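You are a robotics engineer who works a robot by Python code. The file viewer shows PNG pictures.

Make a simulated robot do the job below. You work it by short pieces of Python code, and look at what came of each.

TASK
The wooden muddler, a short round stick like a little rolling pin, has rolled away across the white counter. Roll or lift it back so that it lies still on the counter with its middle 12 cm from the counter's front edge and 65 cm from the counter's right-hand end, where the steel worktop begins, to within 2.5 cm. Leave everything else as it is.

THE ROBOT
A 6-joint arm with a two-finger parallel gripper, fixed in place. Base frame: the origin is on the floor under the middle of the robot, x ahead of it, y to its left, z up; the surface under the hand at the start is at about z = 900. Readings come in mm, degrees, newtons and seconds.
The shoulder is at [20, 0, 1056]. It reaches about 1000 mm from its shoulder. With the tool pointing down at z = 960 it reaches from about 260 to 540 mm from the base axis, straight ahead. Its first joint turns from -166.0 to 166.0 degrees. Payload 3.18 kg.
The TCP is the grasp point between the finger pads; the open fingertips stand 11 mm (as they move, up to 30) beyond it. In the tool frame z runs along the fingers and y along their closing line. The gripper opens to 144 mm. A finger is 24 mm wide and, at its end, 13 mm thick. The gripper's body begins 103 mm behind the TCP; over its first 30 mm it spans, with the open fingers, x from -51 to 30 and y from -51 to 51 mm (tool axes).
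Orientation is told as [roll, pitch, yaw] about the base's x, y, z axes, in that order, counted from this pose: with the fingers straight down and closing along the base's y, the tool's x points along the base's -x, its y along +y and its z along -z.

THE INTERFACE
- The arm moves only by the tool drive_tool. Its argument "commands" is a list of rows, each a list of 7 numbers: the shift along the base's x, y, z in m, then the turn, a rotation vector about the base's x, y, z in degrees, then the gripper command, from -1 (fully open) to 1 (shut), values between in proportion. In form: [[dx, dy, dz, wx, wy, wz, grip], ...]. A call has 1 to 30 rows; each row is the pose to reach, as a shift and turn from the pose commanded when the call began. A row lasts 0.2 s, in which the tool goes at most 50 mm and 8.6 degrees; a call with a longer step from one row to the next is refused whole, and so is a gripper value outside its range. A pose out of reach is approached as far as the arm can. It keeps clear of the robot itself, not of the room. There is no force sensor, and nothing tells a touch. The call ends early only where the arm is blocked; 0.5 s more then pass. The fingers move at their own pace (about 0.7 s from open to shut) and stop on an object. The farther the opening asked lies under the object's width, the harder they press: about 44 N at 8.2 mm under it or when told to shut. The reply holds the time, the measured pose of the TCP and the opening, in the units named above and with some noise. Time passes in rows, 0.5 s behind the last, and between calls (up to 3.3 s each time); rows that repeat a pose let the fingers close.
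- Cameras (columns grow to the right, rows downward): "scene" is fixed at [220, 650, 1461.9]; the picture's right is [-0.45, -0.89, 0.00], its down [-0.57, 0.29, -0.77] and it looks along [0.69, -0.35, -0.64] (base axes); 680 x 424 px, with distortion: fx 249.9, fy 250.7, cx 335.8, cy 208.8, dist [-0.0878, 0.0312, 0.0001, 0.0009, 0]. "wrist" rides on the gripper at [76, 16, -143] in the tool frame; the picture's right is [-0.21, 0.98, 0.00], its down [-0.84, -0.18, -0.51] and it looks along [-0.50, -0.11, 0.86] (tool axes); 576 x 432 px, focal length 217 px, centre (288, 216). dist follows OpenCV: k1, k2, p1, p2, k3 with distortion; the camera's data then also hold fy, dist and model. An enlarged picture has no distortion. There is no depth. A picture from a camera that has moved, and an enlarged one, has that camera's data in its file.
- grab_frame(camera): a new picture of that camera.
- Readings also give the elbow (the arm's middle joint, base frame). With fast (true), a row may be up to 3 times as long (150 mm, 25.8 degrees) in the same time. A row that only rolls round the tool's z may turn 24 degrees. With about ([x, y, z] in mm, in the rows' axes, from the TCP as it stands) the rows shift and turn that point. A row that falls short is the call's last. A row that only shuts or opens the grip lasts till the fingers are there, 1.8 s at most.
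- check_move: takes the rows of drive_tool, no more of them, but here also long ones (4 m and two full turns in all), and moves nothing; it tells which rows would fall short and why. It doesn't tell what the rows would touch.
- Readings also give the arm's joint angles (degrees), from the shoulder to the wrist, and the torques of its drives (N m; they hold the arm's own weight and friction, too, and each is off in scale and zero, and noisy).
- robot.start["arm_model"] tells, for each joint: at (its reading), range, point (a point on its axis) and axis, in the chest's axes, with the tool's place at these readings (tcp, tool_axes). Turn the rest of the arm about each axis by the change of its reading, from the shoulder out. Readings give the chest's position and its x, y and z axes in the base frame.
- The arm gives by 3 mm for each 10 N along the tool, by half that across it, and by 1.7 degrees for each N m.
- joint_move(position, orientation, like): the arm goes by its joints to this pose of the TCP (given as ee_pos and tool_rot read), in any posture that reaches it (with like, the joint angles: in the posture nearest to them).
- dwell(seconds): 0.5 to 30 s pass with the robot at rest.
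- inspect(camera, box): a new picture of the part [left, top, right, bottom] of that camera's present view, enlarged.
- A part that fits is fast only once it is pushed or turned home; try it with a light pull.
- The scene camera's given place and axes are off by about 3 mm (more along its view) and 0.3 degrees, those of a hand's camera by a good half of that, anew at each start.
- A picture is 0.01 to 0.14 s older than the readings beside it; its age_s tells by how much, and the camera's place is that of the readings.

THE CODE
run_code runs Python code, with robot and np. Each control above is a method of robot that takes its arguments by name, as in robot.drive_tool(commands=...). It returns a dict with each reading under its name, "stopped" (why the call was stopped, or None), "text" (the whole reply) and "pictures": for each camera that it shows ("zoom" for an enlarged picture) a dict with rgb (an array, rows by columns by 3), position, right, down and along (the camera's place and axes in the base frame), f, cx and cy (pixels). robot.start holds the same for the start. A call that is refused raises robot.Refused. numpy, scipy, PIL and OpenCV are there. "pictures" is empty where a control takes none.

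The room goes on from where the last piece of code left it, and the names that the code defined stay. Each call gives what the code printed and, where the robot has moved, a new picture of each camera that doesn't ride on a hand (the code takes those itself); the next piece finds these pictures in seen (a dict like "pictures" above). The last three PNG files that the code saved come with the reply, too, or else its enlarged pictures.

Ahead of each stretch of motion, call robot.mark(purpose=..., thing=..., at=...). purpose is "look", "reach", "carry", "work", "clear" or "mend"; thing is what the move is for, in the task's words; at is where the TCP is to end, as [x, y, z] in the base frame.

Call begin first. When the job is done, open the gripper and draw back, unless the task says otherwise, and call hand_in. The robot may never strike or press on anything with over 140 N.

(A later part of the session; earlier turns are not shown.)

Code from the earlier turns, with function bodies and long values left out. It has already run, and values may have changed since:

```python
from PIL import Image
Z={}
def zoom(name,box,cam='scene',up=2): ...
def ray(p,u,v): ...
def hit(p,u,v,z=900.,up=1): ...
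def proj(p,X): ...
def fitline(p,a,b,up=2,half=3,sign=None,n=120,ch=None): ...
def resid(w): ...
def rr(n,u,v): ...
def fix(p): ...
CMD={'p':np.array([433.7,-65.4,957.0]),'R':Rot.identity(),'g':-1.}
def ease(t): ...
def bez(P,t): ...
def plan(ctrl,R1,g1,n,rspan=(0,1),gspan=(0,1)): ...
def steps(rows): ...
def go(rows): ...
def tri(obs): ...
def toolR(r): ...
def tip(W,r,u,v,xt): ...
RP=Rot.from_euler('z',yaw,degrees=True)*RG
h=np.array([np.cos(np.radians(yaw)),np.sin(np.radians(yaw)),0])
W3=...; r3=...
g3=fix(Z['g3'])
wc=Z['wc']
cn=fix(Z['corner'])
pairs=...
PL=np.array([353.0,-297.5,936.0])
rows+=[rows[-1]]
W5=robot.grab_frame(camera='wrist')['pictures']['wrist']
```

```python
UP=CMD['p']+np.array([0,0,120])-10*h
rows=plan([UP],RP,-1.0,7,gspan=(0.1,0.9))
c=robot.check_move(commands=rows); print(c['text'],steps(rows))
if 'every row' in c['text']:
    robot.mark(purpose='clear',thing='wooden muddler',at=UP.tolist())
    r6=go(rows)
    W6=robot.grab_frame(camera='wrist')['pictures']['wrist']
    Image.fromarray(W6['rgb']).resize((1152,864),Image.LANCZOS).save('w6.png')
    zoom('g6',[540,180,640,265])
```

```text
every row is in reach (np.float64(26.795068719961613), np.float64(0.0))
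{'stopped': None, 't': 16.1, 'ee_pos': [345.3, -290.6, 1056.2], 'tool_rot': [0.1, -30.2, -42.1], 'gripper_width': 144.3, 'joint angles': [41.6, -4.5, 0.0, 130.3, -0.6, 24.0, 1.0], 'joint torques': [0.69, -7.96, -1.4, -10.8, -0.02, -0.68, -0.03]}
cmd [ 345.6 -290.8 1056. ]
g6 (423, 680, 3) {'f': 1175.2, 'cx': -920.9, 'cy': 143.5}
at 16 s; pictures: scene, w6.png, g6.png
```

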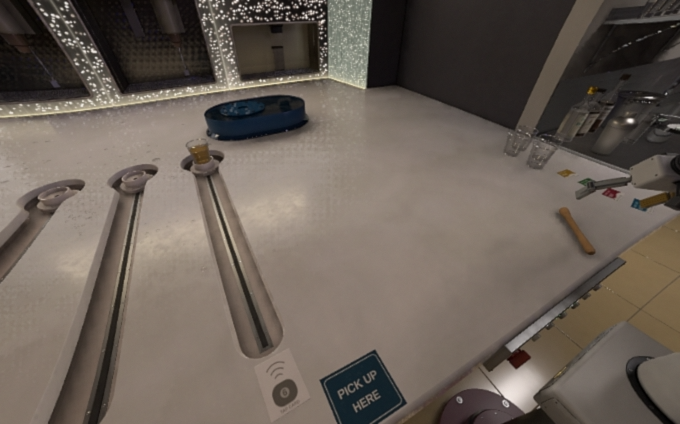

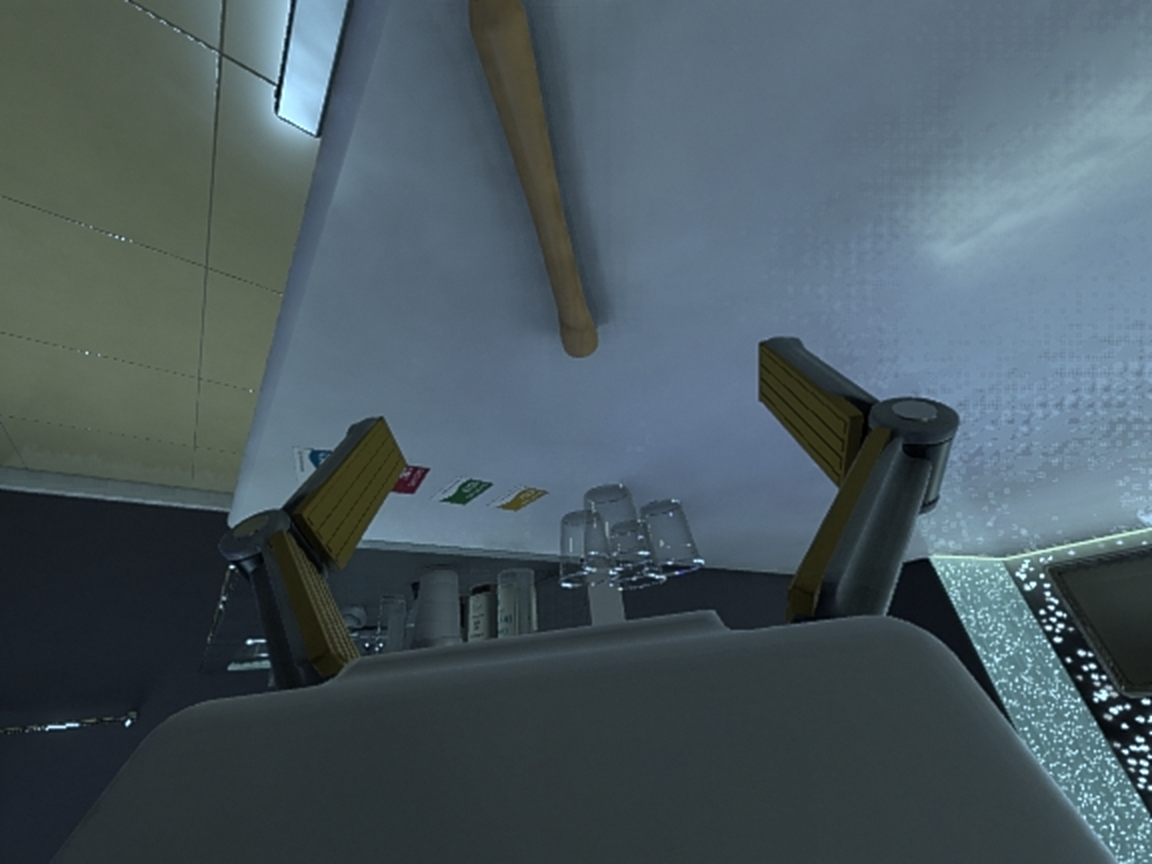

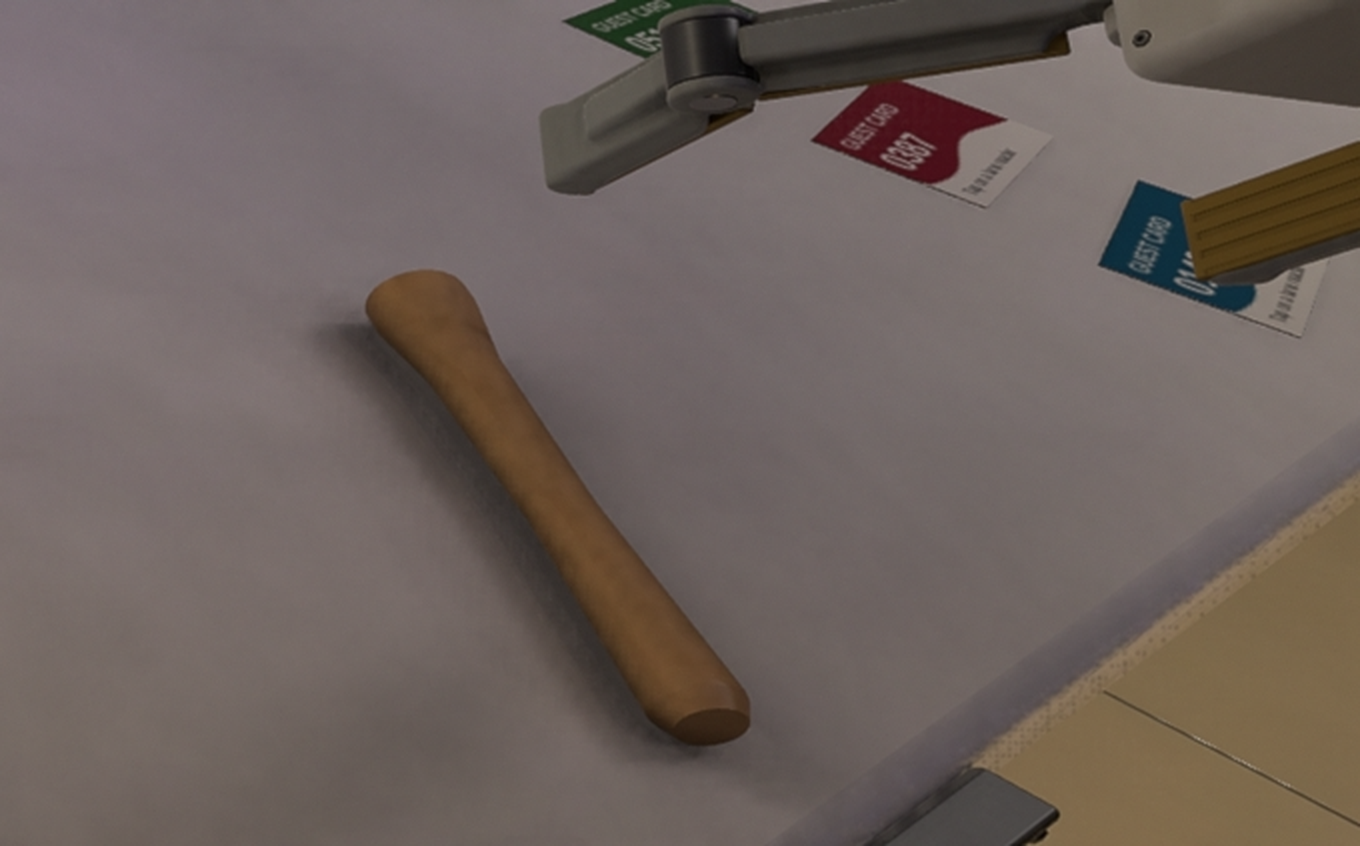

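```python
g6=fix(Z['g6'])
a=hit(g6,711,727,z=911.5,up=2); b=hit(g6,416,296,z=913.7,up=2); mid=(a+b)/2
print(a,b,np.linalg.norm(a-b),'scene: front %.0f end %.0f'%(mid[0]-239.3,mid[1]+958.5))
bw=hit(W6,581,343,z=913.7,up=2); aw=hit(W5,481,123,z=911.5,up=2); mw=(aw+bw)/2
e=[hit(W6,u,v,up=2) for u,v in[(380,540),(550,553)]]
print(aw,bw,e,'wrist: front %.0f end %.0f'%(mw[0]-239.3,mw[1]-np.mean([q[1] for q in e])))
```

```text
[ 285.4 -239.9  911.5] [ 437.3 -380.6  913.7] 207.12970577645254 scene: front 122 end 648
[ 283.8 -238.5  911.5] [ 432.5 -375.2  913.7] [array([ 449.2, -949. ,  900. ]), array([ 790.2, -939.8,  900. ])] wrist: front 119 end 638
at 16 s; pictures: none, as the robot has not moved
```

Request:
hand_in()

```text
Handed in.
```

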